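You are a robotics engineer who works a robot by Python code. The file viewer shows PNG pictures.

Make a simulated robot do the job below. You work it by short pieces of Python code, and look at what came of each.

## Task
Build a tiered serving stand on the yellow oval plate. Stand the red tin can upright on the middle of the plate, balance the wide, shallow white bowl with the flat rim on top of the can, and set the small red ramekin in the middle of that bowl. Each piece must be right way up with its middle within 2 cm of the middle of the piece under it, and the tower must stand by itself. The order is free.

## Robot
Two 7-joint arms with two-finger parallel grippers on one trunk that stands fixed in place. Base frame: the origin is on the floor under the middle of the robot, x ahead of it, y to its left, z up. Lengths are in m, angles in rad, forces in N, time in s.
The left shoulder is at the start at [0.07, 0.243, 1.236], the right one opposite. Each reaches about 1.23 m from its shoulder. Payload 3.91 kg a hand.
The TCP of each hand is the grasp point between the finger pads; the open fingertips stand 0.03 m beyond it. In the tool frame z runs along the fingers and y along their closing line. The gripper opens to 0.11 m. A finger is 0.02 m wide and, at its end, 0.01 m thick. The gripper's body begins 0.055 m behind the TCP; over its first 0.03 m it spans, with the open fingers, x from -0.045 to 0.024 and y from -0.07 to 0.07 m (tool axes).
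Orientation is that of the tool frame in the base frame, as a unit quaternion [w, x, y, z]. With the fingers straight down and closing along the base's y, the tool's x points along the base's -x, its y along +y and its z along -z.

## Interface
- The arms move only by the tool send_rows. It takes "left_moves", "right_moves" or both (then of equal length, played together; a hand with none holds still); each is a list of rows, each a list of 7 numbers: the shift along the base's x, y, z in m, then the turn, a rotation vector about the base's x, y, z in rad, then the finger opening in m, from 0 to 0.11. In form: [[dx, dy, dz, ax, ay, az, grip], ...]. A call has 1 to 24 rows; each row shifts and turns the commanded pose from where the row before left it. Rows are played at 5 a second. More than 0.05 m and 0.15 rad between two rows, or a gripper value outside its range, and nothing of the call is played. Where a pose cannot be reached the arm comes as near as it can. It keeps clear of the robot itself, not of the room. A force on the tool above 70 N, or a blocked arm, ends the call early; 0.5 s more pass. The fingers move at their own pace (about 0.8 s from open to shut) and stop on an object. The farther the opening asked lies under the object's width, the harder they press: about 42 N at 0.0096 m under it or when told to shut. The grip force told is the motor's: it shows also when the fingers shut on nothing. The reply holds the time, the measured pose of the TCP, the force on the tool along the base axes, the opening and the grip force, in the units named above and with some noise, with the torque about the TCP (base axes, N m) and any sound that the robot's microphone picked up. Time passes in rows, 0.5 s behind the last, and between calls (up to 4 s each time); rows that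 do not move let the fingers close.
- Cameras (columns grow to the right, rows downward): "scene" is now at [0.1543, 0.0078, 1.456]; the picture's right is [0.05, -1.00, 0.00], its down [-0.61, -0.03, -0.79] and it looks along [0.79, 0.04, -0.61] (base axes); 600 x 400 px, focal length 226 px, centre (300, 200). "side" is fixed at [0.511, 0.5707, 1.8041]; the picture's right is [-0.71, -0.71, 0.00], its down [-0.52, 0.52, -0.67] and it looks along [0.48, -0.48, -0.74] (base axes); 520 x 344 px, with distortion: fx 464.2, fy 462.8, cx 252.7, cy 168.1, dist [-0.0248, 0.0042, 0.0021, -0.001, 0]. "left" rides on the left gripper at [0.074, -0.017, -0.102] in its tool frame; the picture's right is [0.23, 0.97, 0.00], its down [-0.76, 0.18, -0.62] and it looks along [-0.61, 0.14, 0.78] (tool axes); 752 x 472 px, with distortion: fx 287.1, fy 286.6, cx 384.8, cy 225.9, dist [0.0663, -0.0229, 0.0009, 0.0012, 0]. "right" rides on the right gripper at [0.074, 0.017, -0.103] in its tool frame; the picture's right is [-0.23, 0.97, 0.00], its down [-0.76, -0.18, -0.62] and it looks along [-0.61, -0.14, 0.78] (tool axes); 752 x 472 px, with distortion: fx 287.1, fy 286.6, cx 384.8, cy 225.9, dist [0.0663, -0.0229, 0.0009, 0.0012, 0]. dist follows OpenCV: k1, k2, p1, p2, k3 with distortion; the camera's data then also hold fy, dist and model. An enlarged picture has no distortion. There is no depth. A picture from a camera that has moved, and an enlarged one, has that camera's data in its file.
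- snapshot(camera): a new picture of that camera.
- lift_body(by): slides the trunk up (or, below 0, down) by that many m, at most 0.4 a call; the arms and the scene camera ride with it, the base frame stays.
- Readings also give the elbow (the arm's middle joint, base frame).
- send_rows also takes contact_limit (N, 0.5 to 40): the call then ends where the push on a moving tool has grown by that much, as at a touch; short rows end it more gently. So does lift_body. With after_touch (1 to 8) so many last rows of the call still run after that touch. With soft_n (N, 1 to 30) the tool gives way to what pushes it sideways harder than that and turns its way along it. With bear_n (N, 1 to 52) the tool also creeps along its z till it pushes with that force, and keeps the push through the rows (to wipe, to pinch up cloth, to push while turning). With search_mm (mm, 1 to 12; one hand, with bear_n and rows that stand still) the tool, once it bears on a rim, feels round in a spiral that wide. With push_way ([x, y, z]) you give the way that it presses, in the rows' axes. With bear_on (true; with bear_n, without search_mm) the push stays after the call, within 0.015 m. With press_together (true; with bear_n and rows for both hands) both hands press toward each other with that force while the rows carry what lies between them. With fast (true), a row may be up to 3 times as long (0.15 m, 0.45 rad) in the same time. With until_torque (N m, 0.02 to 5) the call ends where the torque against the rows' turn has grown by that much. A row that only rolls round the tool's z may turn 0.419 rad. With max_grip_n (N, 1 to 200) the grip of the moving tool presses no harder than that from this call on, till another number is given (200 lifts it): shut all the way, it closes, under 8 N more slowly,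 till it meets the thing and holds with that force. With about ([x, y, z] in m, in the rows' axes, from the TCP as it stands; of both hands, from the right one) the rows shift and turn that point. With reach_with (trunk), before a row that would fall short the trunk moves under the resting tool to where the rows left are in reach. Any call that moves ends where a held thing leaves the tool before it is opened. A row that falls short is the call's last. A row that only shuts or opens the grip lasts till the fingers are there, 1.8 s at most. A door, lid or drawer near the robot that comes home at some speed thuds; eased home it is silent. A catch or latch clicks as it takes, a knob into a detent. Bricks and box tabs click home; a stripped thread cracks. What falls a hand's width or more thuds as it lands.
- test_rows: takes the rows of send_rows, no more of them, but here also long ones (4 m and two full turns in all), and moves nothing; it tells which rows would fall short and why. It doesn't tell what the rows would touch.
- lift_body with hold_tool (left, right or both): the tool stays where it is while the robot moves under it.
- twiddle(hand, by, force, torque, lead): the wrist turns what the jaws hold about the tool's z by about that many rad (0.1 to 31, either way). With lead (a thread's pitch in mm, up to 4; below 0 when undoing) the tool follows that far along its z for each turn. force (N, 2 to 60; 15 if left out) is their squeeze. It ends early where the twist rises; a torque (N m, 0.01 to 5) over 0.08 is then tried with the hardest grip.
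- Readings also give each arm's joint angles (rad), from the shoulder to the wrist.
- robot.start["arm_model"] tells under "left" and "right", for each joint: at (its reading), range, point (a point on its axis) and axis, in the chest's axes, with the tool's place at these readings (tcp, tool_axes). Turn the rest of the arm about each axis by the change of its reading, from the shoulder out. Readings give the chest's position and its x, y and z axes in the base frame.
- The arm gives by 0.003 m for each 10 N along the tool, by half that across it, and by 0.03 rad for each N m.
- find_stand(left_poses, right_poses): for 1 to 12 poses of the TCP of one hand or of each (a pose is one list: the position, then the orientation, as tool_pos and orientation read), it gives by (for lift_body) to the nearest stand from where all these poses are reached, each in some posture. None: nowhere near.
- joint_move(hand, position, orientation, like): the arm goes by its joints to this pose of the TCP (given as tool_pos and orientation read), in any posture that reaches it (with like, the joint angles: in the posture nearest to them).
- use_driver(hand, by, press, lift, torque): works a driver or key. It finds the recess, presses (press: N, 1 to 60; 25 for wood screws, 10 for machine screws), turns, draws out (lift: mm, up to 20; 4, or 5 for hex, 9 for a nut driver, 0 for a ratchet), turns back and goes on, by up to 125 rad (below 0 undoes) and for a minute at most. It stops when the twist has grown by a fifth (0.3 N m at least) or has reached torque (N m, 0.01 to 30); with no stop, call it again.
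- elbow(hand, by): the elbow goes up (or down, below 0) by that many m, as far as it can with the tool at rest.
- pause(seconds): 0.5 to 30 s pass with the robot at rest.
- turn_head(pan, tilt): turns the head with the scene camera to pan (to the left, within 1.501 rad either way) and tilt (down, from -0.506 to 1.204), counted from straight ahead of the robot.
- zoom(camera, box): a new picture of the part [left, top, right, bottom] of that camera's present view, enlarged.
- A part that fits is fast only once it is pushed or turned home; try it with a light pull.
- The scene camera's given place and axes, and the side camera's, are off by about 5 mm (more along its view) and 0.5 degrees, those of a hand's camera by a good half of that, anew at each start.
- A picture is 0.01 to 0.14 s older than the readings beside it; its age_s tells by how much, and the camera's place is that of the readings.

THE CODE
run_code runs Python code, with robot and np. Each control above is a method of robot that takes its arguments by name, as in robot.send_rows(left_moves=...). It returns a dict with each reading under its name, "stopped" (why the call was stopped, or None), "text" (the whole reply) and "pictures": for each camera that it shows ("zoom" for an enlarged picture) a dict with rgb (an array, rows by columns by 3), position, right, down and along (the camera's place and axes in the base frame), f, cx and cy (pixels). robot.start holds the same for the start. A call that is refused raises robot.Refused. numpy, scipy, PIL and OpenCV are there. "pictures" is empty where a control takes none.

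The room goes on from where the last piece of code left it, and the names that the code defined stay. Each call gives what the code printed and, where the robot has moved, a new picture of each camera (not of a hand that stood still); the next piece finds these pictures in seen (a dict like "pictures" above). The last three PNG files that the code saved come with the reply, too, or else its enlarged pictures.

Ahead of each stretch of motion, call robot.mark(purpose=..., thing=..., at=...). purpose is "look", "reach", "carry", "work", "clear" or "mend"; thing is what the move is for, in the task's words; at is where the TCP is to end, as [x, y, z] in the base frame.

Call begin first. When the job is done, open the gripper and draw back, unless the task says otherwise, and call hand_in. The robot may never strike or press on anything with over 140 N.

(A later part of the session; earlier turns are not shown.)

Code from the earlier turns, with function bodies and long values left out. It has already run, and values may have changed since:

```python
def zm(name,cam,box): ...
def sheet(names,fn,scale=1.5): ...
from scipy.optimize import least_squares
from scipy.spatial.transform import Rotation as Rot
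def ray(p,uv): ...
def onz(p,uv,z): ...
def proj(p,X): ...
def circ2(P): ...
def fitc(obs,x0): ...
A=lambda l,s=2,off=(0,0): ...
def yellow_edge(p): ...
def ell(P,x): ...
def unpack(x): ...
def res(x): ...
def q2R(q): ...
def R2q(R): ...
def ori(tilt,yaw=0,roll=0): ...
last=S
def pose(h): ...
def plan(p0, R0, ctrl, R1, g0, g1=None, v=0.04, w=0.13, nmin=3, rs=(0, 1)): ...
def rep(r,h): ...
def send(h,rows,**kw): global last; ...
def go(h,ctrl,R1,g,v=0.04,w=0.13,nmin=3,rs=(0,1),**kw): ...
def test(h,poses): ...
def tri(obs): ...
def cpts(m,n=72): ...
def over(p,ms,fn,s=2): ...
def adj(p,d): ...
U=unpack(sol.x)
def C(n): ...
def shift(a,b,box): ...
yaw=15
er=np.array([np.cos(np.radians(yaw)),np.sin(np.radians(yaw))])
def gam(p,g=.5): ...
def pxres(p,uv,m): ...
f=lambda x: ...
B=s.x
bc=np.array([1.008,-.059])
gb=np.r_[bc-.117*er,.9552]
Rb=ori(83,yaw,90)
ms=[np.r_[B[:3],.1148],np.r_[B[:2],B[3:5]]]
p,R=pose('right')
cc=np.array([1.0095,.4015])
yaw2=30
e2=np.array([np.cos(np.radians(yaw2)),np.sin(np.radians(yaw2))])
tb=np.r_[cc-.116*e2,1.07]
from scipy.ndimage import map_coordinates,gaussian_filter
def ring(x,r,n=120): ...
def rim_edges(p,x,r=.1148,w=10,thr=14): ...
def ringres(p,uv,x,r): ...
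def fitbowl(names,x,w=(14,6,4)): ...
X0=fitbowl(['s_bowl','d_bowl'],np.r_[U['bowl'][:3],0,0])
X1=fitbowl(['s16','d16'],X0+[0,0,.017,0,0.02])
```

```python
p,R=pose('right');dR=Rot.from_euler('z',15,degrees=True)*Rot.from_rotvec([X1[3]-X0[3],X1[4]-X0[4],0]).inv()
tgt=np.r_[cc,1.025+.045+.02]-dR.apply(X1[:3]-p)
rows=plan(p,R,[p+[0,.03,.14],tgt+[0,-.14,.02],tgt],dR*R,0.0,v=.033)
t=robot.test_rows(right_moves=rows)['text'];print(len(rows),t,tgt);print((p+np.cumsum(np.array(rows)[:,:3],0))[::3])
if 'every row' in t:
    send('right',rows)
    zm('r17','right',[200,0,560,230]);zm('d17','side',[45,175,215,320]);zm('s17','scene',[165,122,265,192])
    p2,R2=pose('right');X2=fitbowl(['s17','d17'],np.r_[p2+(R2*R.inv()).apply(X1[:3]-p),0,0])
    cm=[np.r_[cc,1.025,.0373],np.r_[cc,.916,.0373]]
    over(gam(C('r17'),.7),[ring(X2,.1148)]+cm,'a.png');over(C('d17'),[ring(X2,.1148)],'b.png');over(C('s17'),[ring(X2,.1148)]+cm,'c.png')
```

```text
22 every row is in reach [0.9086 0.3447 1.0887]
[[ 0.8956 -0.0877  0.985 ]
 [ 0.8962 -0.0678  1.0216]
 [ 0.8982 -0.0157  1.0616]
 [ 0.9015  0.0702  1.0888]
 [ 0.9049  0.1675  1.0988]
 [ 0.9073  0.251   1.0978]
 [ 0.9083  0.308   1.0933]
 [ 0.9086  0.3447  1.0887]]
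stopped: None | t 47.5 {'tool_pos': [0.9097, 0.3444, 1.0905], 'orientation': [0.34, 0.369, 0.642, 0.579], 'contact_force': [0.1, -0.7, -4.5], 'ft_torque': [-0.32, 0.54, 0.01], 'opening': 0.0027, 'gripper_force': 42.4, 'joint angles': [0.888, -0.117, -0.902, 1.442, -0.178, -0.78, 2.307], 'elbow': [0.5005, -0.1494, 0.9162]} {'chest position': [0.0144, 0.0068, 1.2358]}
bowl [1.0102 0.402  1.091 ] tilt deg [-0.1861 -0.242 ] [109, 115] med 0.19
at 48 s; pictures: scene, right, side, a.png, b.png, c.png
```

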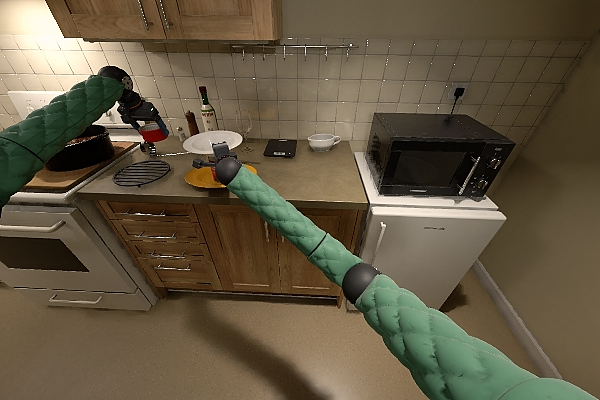

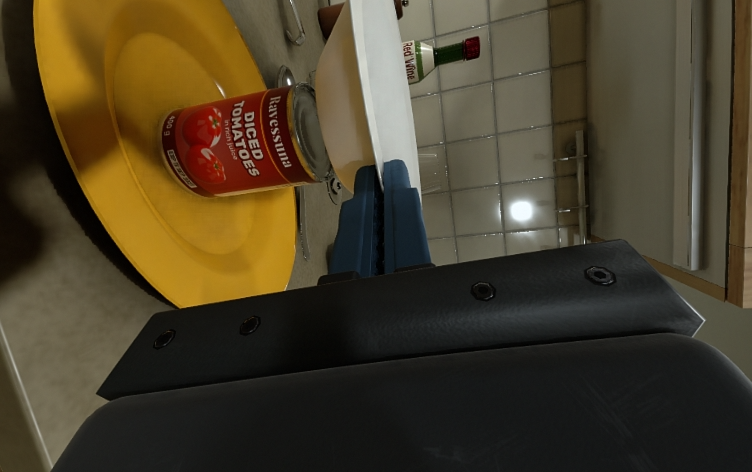

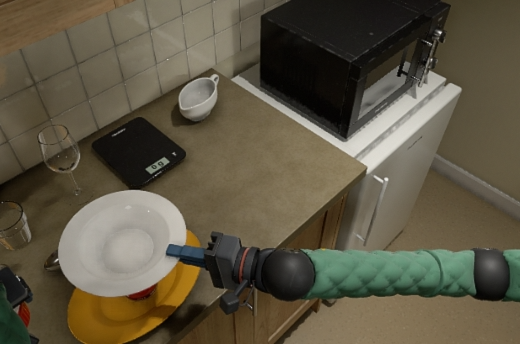

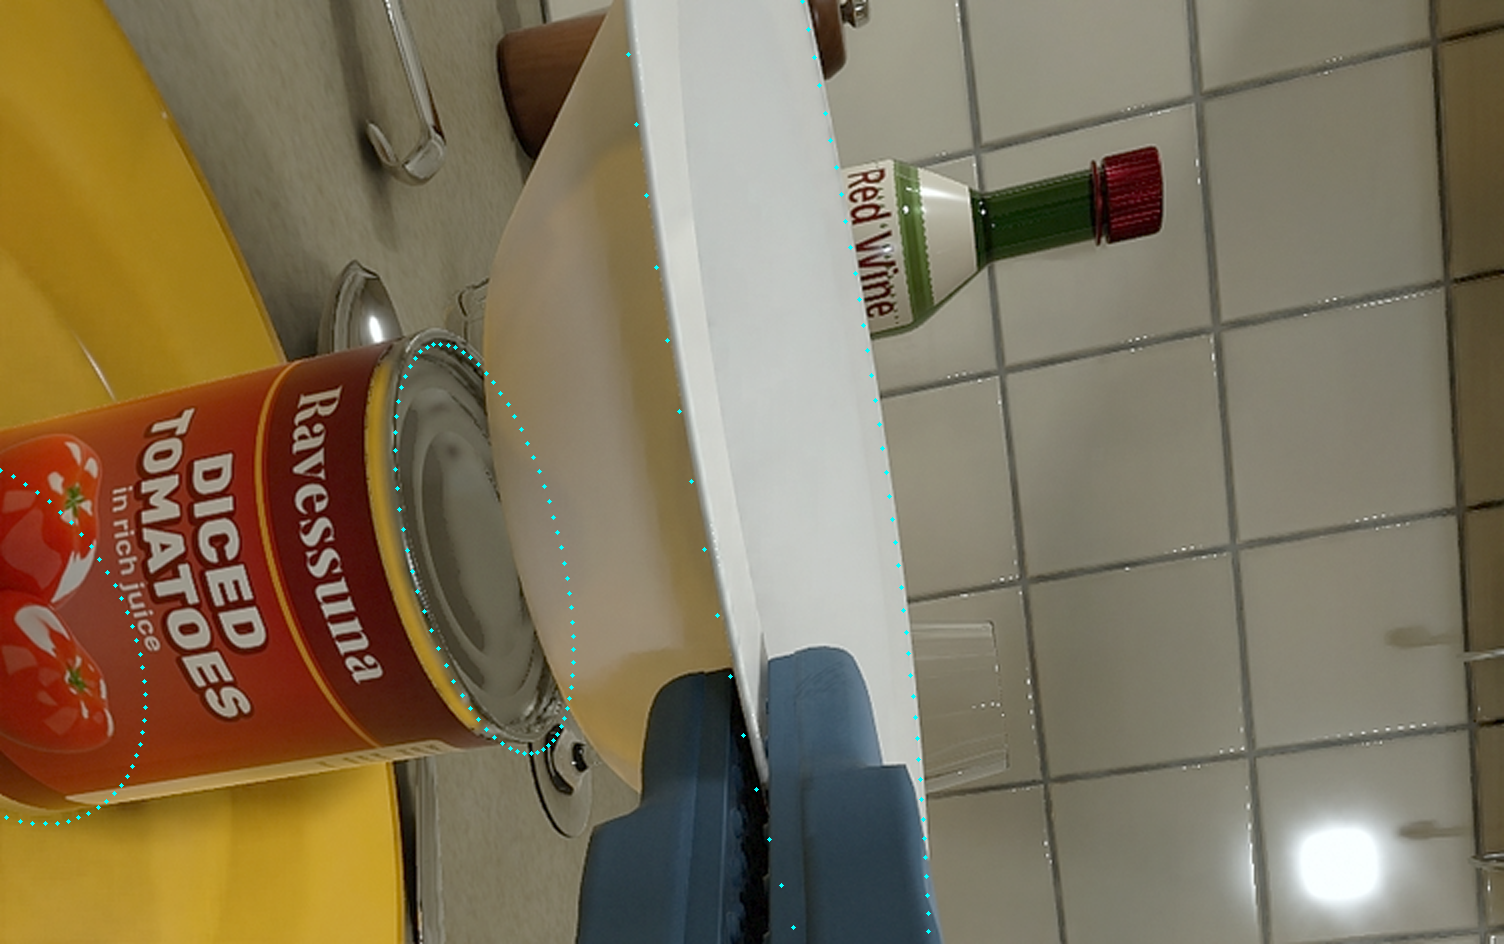

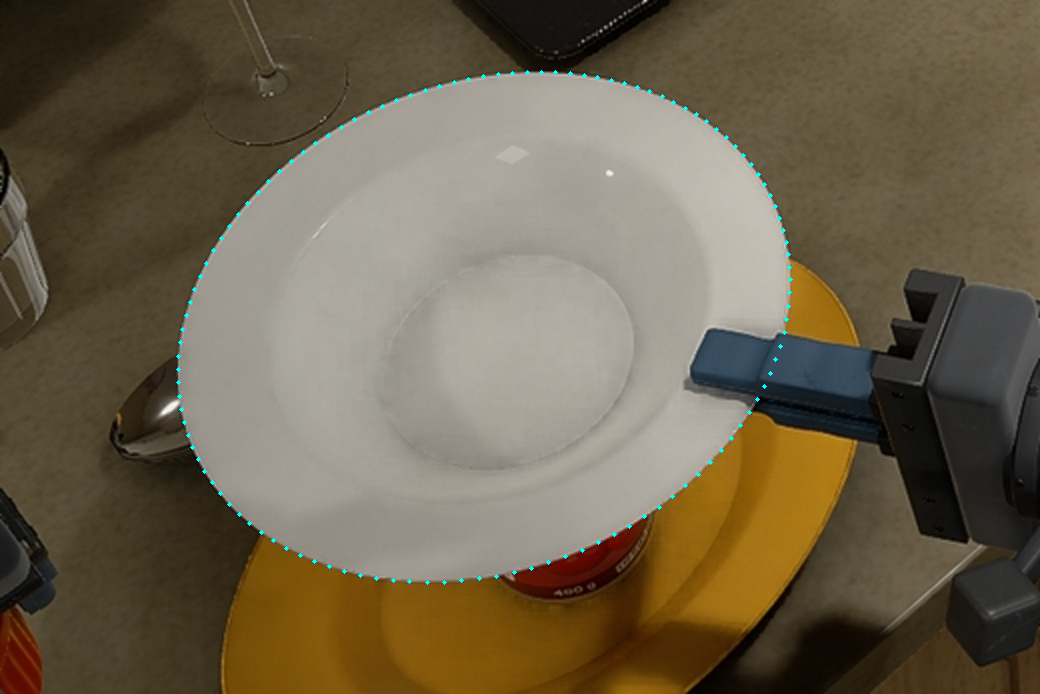

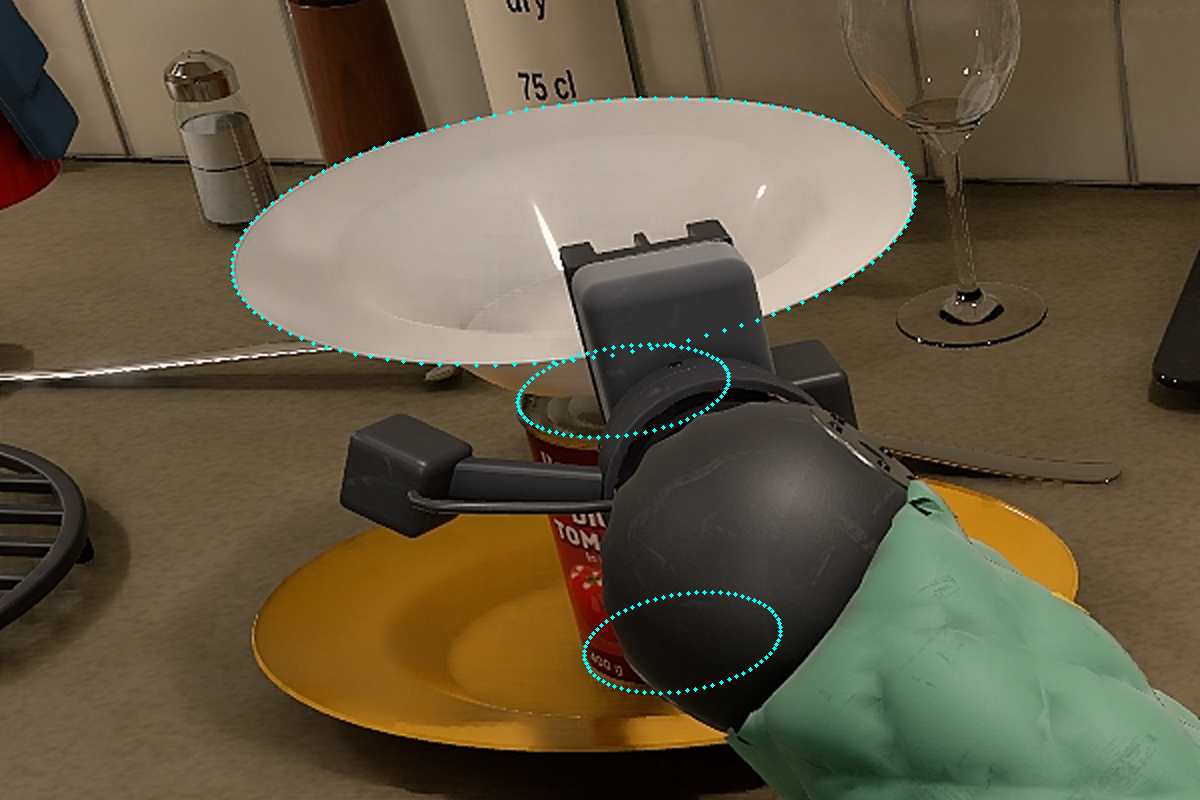

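```python
send('right',[[0,0,-.004,0,0,0,0]]*4+[[0,0,-.001,0,0,0,0]]*12,contact_limit=4.5)
zm('r18','right',[200,0,560,230]);zm('d18','side',[45,180,215,325]);zm('s18','scene',[165,122,265,192])
X3=fitbowl(['s18','d18'],X2+np.r_[pose('right')[0]-p2,0,0])
over(gam(C('r18'),.7),[],'a.png')
```

```text
stopped: stopped in row 13 (right hand): the force on the tool changed by as much as was asked; the commanded pose now lies on the row's line, as far along as the tool got | t 50.6 {'tool_pos': [0.9091, 0.3447, 1.0669], 'orientation': [0.34, 0.367, 0.637, 0.585], 'contact_force': [-0.6, -0.6, -2.7], 'ft_torque': [-0.19, 0.3, -0.02], 'opening': 0.0025, 'gripper_force': 42.3, 'joint angles': [0.85, -0.122, -0.894, 1.431, -0.222, -0.738, 2.316], 'elbow': [0.4866, -0.1496, 0.9065]} {'chest position': [0.014, 0.0076, 1.2363]}
bowl [1.0084 0.4018 1.0704] tilt deg [ 0.5197 -0.9533] [110, 115] med 0.19
at 51 s; pictures: scene, right, side, a.png
```

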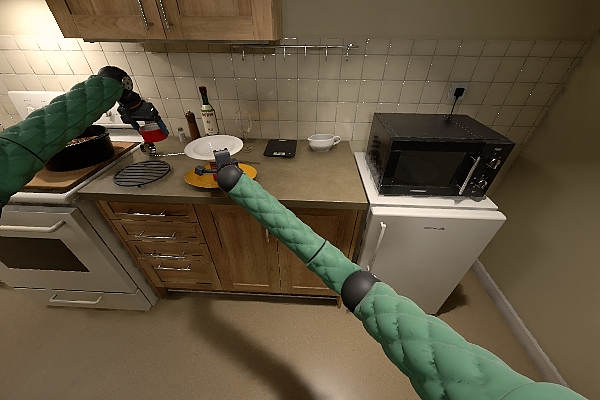

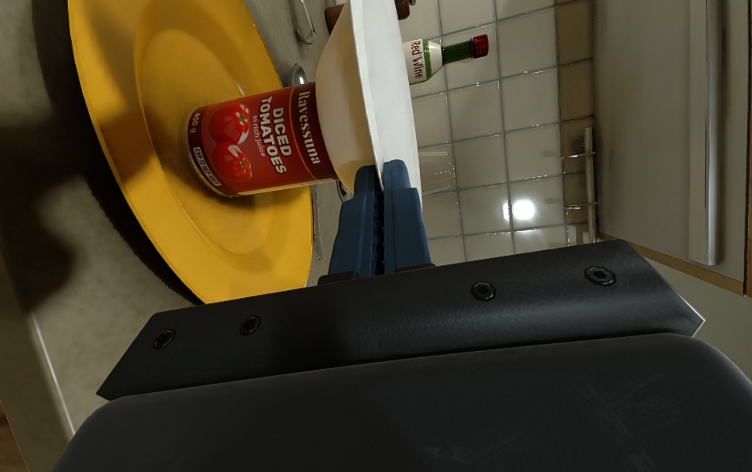

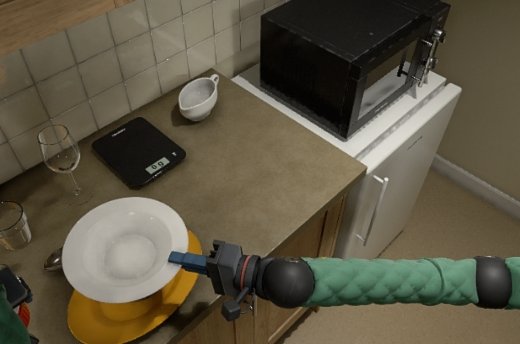

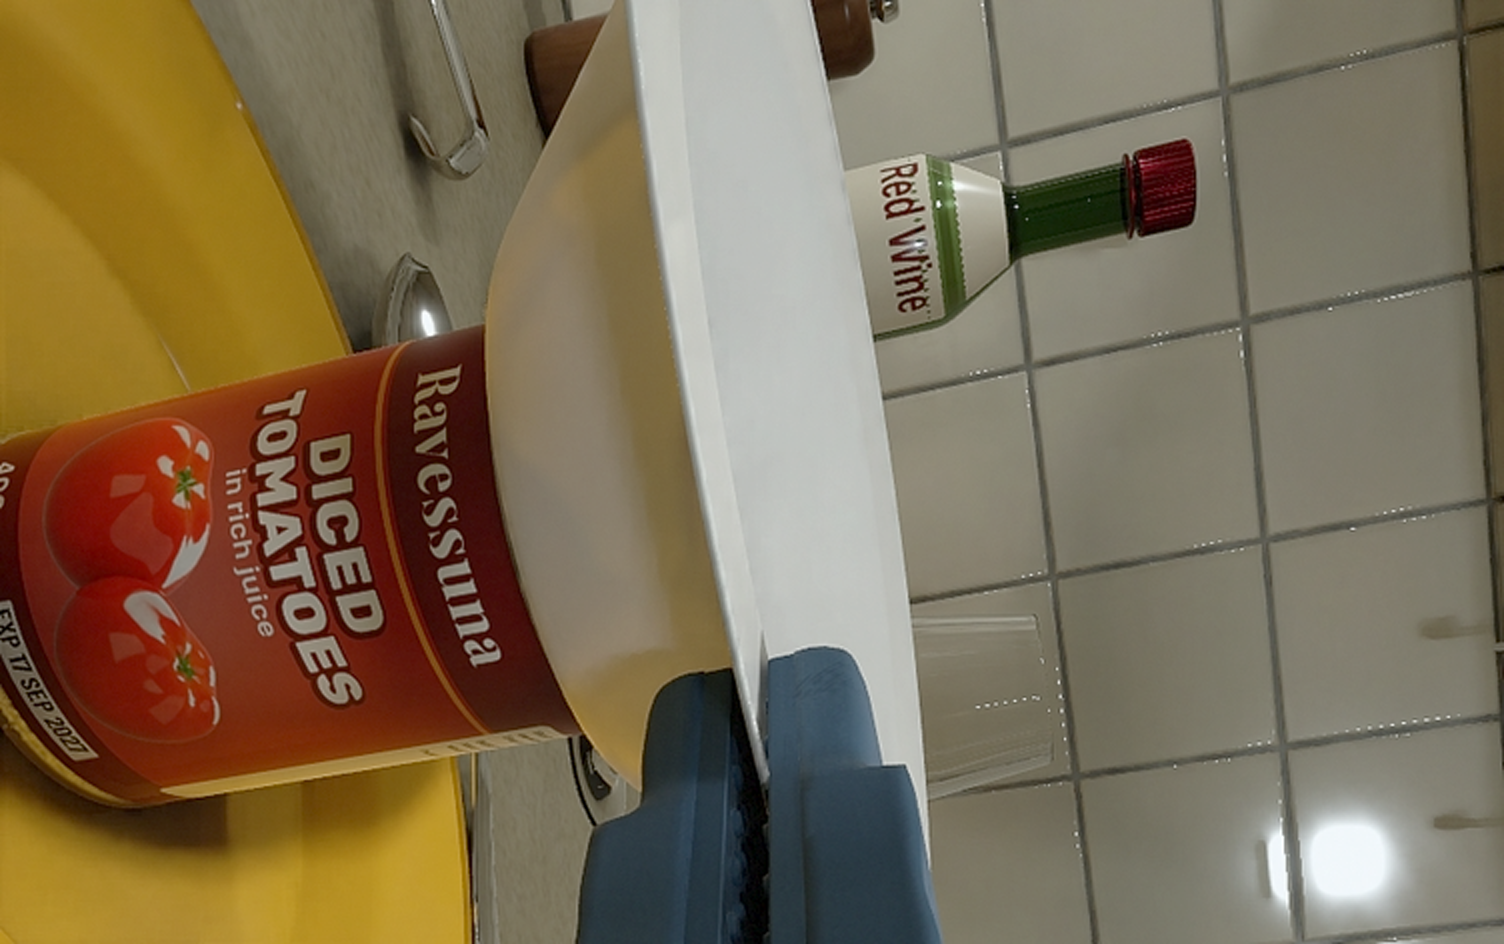

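```python
away=np.array([.76,.10,1.08])
robot.mark(purpose='clear',thing='wide, shallow white bowl',at=away.tolist())
send('right',[[0,0,0,0,0,0,.008],[0,0,0,0,0,0,.03]])
zm('r19','right',[200,0,560,230]);zm('d19','side',[45,180,215,325]);zm('s19','scene',[165,122,265,192])
X4=fitbowl(['s19','d19'],X3)
over(gam(C('r19'),.7),[],'a.png')
```

```text
stopped: None | t 51.5 {'tool_pos': [0.9101, 0.3444, 1.0681], 'orientation': [0.338, 0.37, 0.643, 0.579], 'contact_force': [-0.8, 0.4, -0.6], 'mean force': [-0.15, -0.05, -0.14], 'ft_torque': [0.01, -0.01, 0.03], 'opening': 0.0304, 'gripper_force': 0.0, 'joint angles': [0.855, -0.124, -0.895, 1.428, -0.204, -0.75, 2.306], 'elbow': [0.4855, -0.147, 0.9073]} {'chest position': [0.0139, 0.0076, 1.2363]}
bowl [1.0093 0.4023 1.0696] tilt deg [-0.0302  0.0906] [110, 112] med 0.19
at 52 s; pictures: scene, right, side, a.png
```

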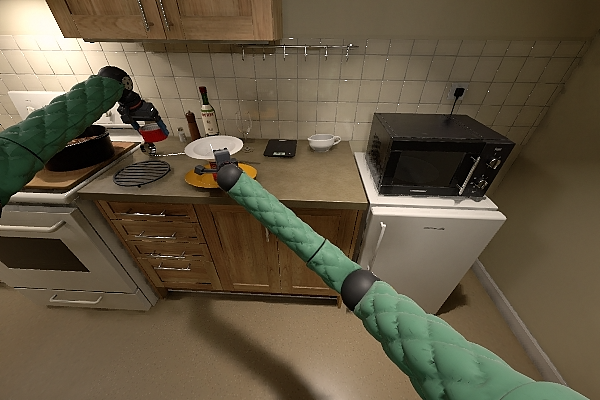

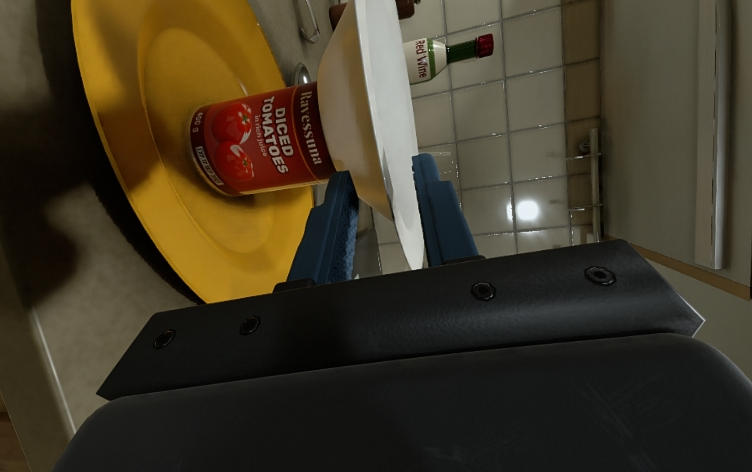

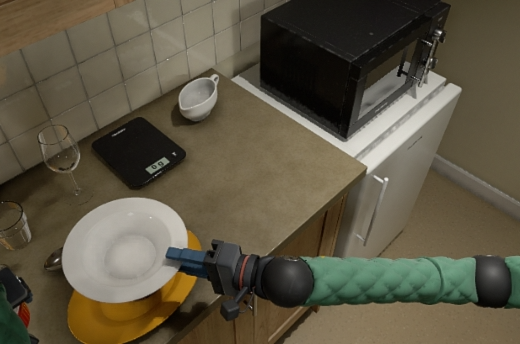

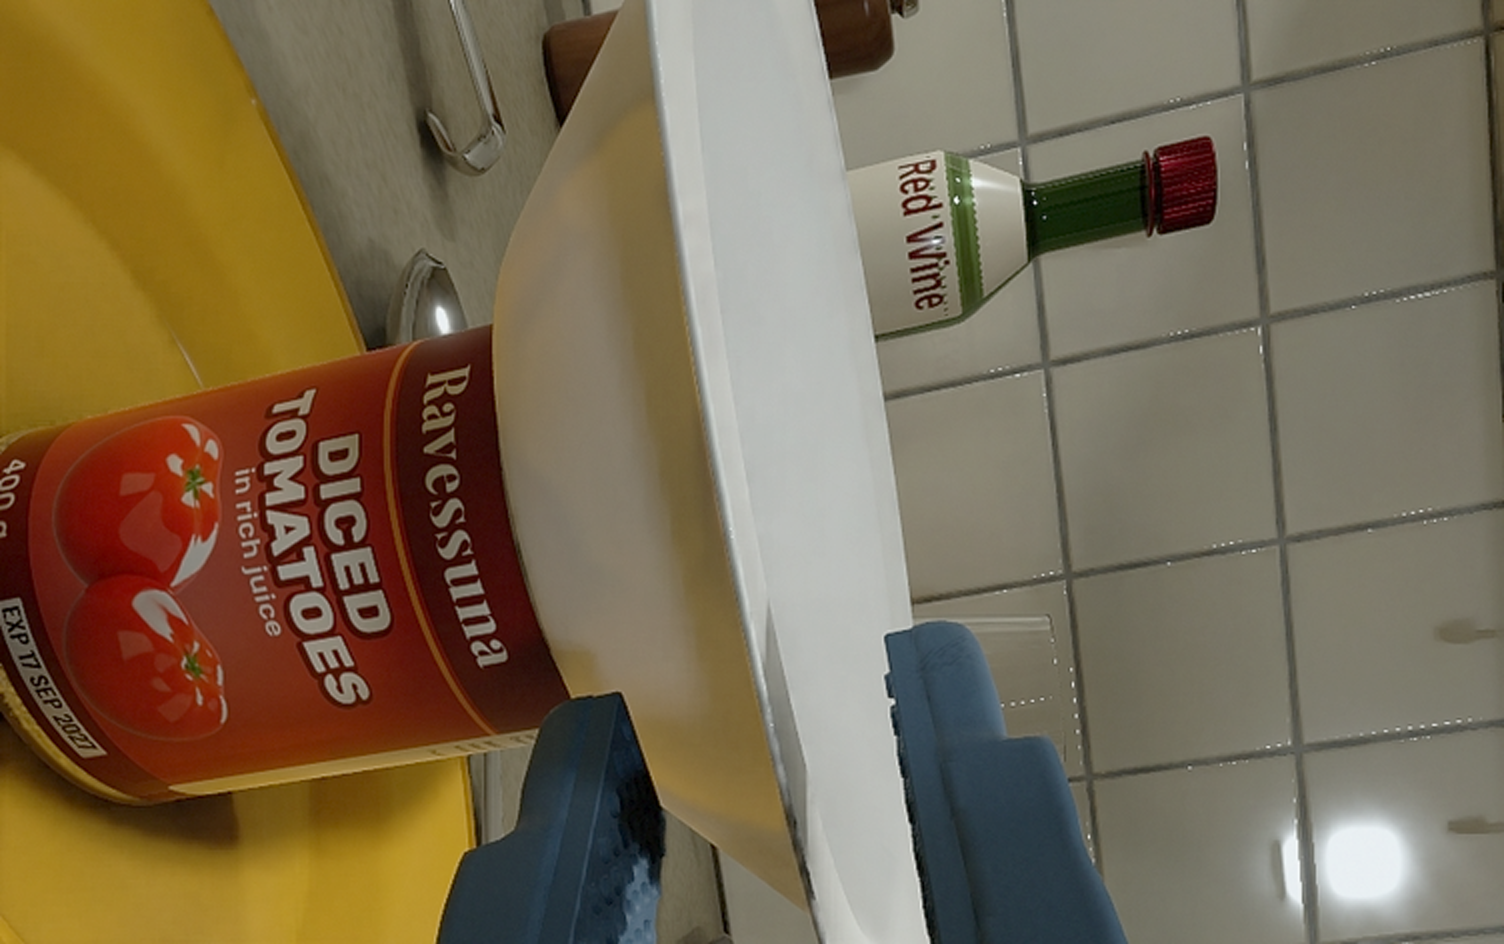

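```python
p,R=pose('right');zb=R.apply([0,0,1]);away=np.array([.78,.21,1.085])
robot.mark(purpose='clear',thing='wide, shallow white bowl',at=away.tolist())
go('right',[p-.11*zb,away],Rot.from_euler('z',18,degrees=True)*R,.11,v=.03,rs=(.25,1))
zm('d20','side',[45,180,215,325]);zm('s20','scene',[165,122,265,192]);X5=fitbowl(['s20','d20'],X4)
assert last['stopped'] is None and np.linalg.norm(X5[:3]-X4[:3])<.003 and last['left_opening']>.085
tr=np.array([X5[0]-.0035,X5[1],1.075])
robot.mark(purpose='carry',thing='small red ramekin',at=tr.tolist())
go('left',[[tr[0],.46,1.155],[tr[0],tr[1],1.16],tr+[0,0,.02]],None,0.0,v=.03)
zm('l21','left',[60,0,720,414]);zm('r21','right',[260,0,580,200]);zm('s21','scene',[165,122,265,192])
ms=[ring(X5,.1148),np.r_[X5[:2],1.031,.0493],np.r_[X5[:2],1.097,.043]]
over(C('l21'),ms,'a.png');over(C('r21'),ms,'b.png');over(C('s21'),ms,'c.png')
```

```text
stopped: None | t 54.1 {'tool_pos': [0.7771, 0.21, 1.0838], 'orientation': [0.245, 0.266, 0.693, 0.624], 'contact_force': [0.9, 0.5, 0.3], 'ft_torque': [0.04, 0.01, -0.02], 'opening': 0.1094, 'gripper_force': 0.1, 'joint angles': [0.827, 0.265, -0.974, 1.92, 0.244, -0.721, 2.157], 'elbow': [0.4724, -0.3517, 0.893]} {'chest position': [0.0121, 0.0048, 1.2356]}
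bowl [1.0092 0.4023 1.0696] tilt deg [-0.0638  0.1222] [120, 120] med 0.2
stopped: None | t 57.8 {'tool_pos': [1.0048, 0.4009, 1.0969], 'orientation': [0.2, -0.001, 0.98, 0.0], 'contact_force': [0.4, -0.2, -1.7], 'ft_torque': [0.05, 0.02, -0.02], 'opening': 0.0895, 'gripper_force': 42.0, 'joint angles': [1.363, 0.78, -1.131, 1.342, 1.155, -1.454, 0.49], 'elbow': [0.4724, 0.6003, 1.1696]} {'chest position': [0.0131, 0.0021, 1.2361]}
at 58 s; pictures: scene, right, left, side, a.png, b.png, c.png
```

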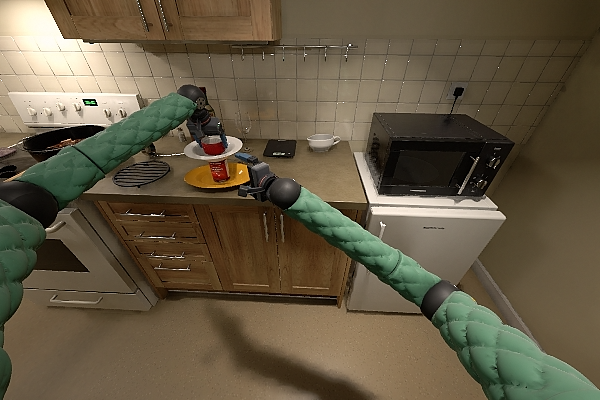

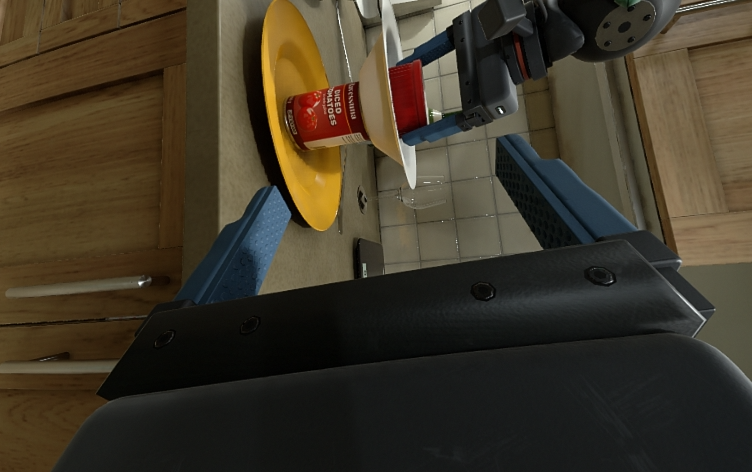

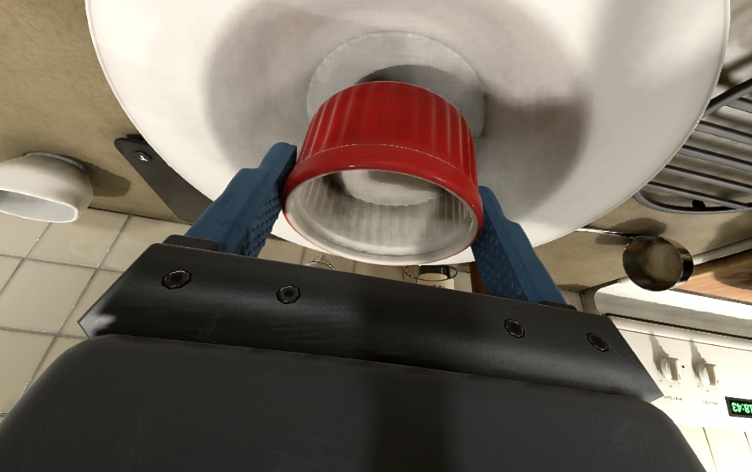

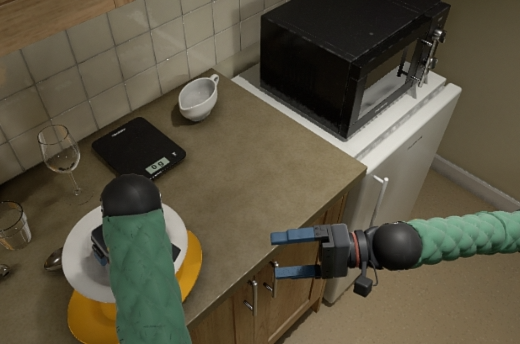

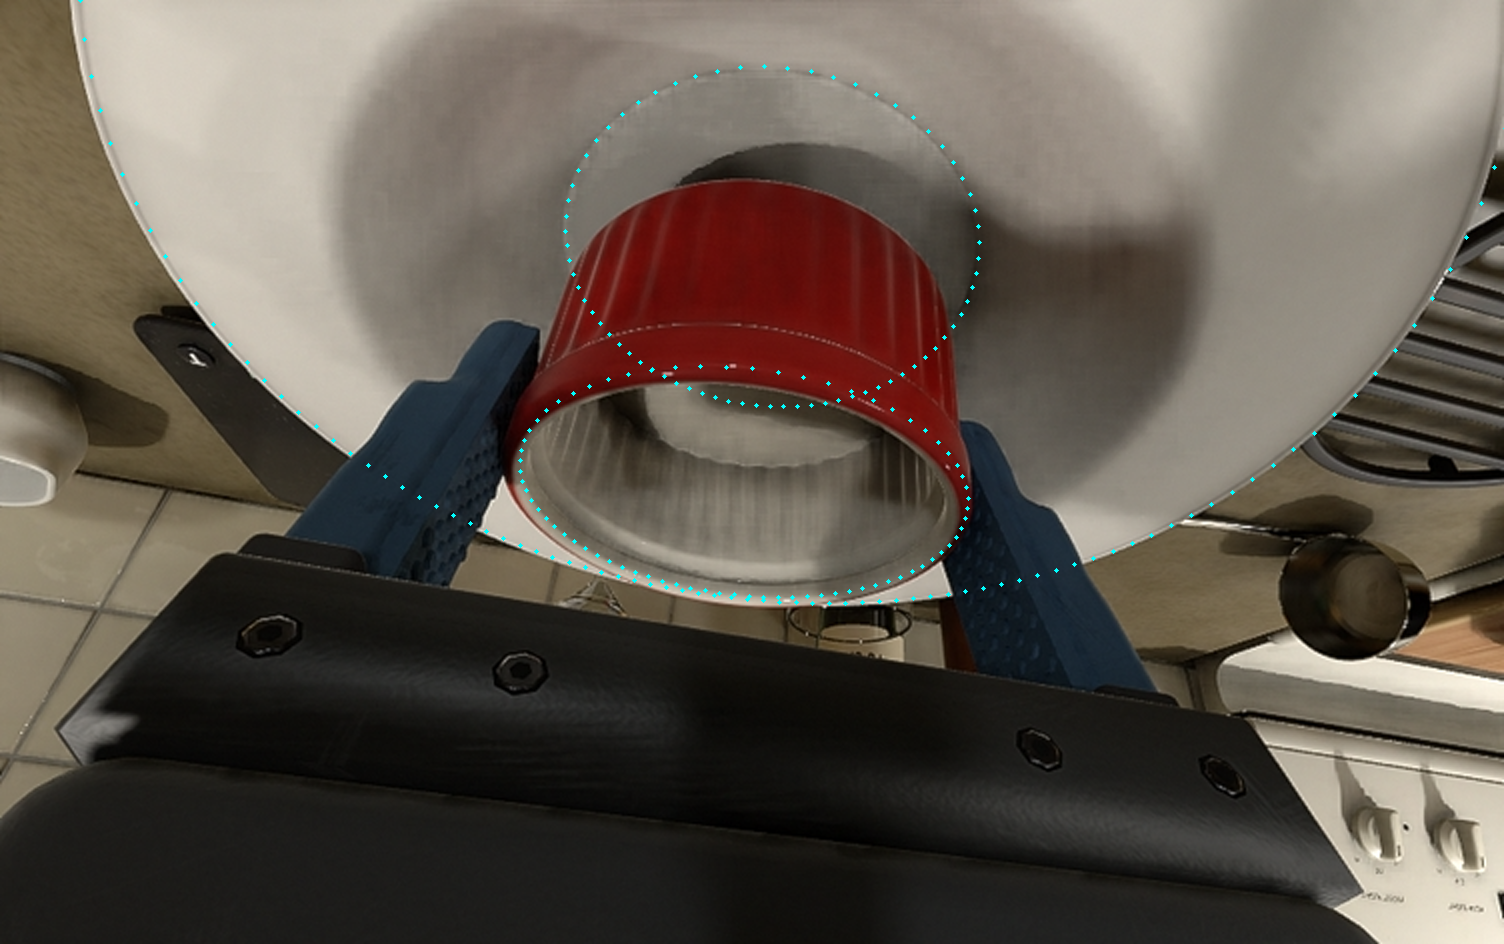

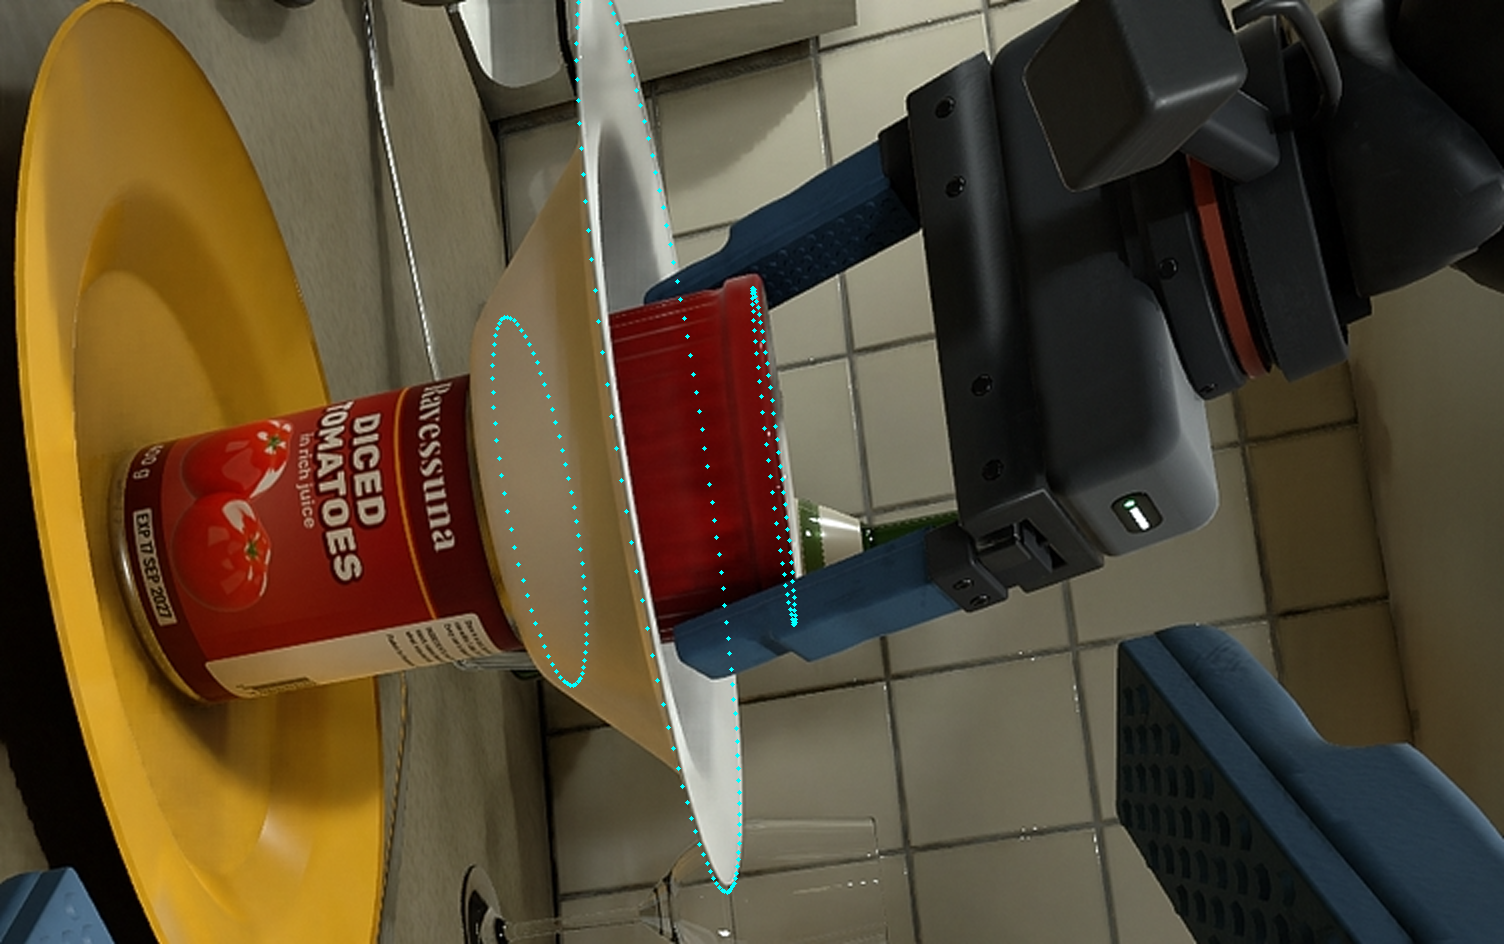

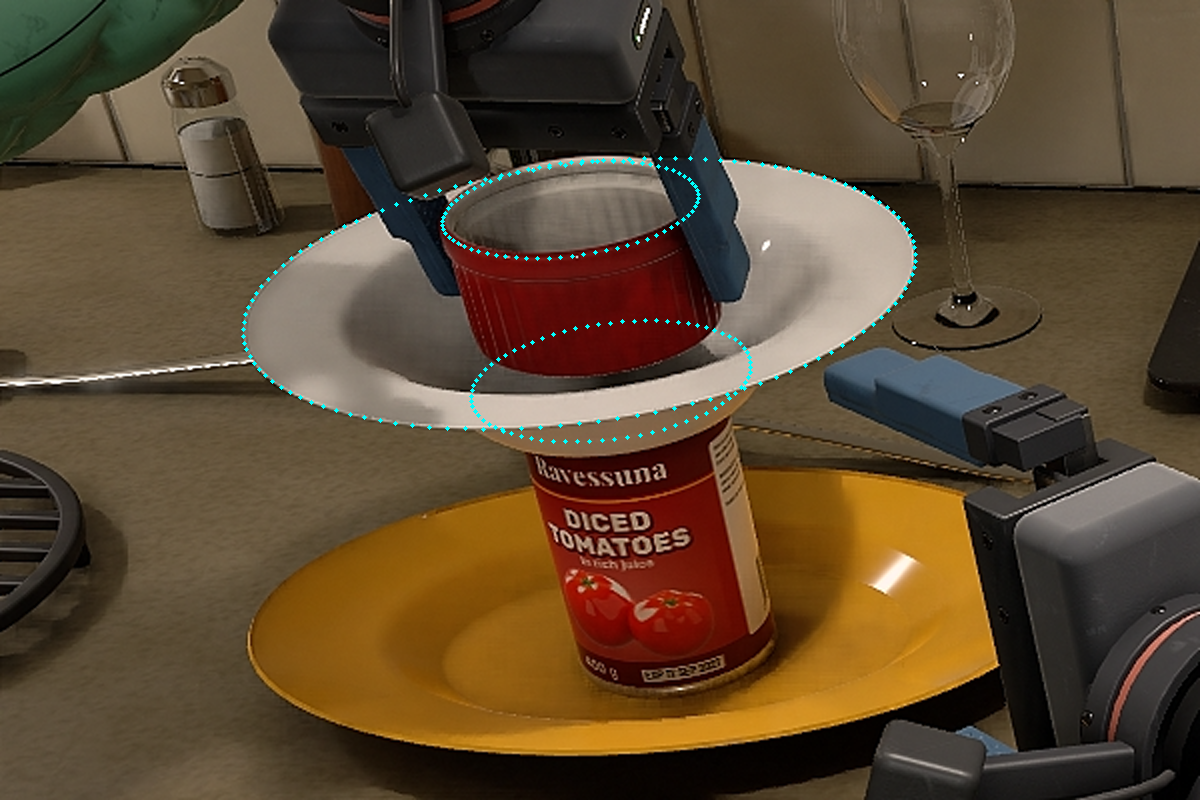

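```python
send('left',[[0,0.0002,-.004,0,0,0,0]]*4+[[0,0,-.0007,0,0,0,0]]*12,contact_limit=2.0)
zm('l22','left',[60,0,720,414]);zm('r22','right',[260,0,580,200]);zm('s22','scene',[175,126,255,180])
ms=[ring(X5,.1148),np.r_[X5[:2],1.077,.043]]
over(C('l22'),ms,'a.png');over(C('r22'),ms,'b.png');over(C('s22'),ms,'c.png')
```

```text
stopped: stopped in row 13 (left hand): the force on the tool changed by as much as was asked; the commanded pose now lies on the row's line, as far along as the tool got | t 60.9 {'tool_pos': [1.0021, 0.4018, 1.0757], 'orientation': [0.2, -0.001, 0.98, 0.0], 'contact_force': [0.7, -0.7, -1.5], 'ft_torque': [-0.02, 0.05, 0.01], 'opening': 0.0895, 'gripper_force': 42.0, 'joint angles': [1.347, 0.789, -1.15, 1.349, 1.155, -1.424, 0.499], 'elbow': [0.4685, 0.6027, 1.1624]} {'chest position': [0.0129, 0.002, 1.236]}
at 61 s; pictures: scene, left, side, a.png, b.png, c.png
```

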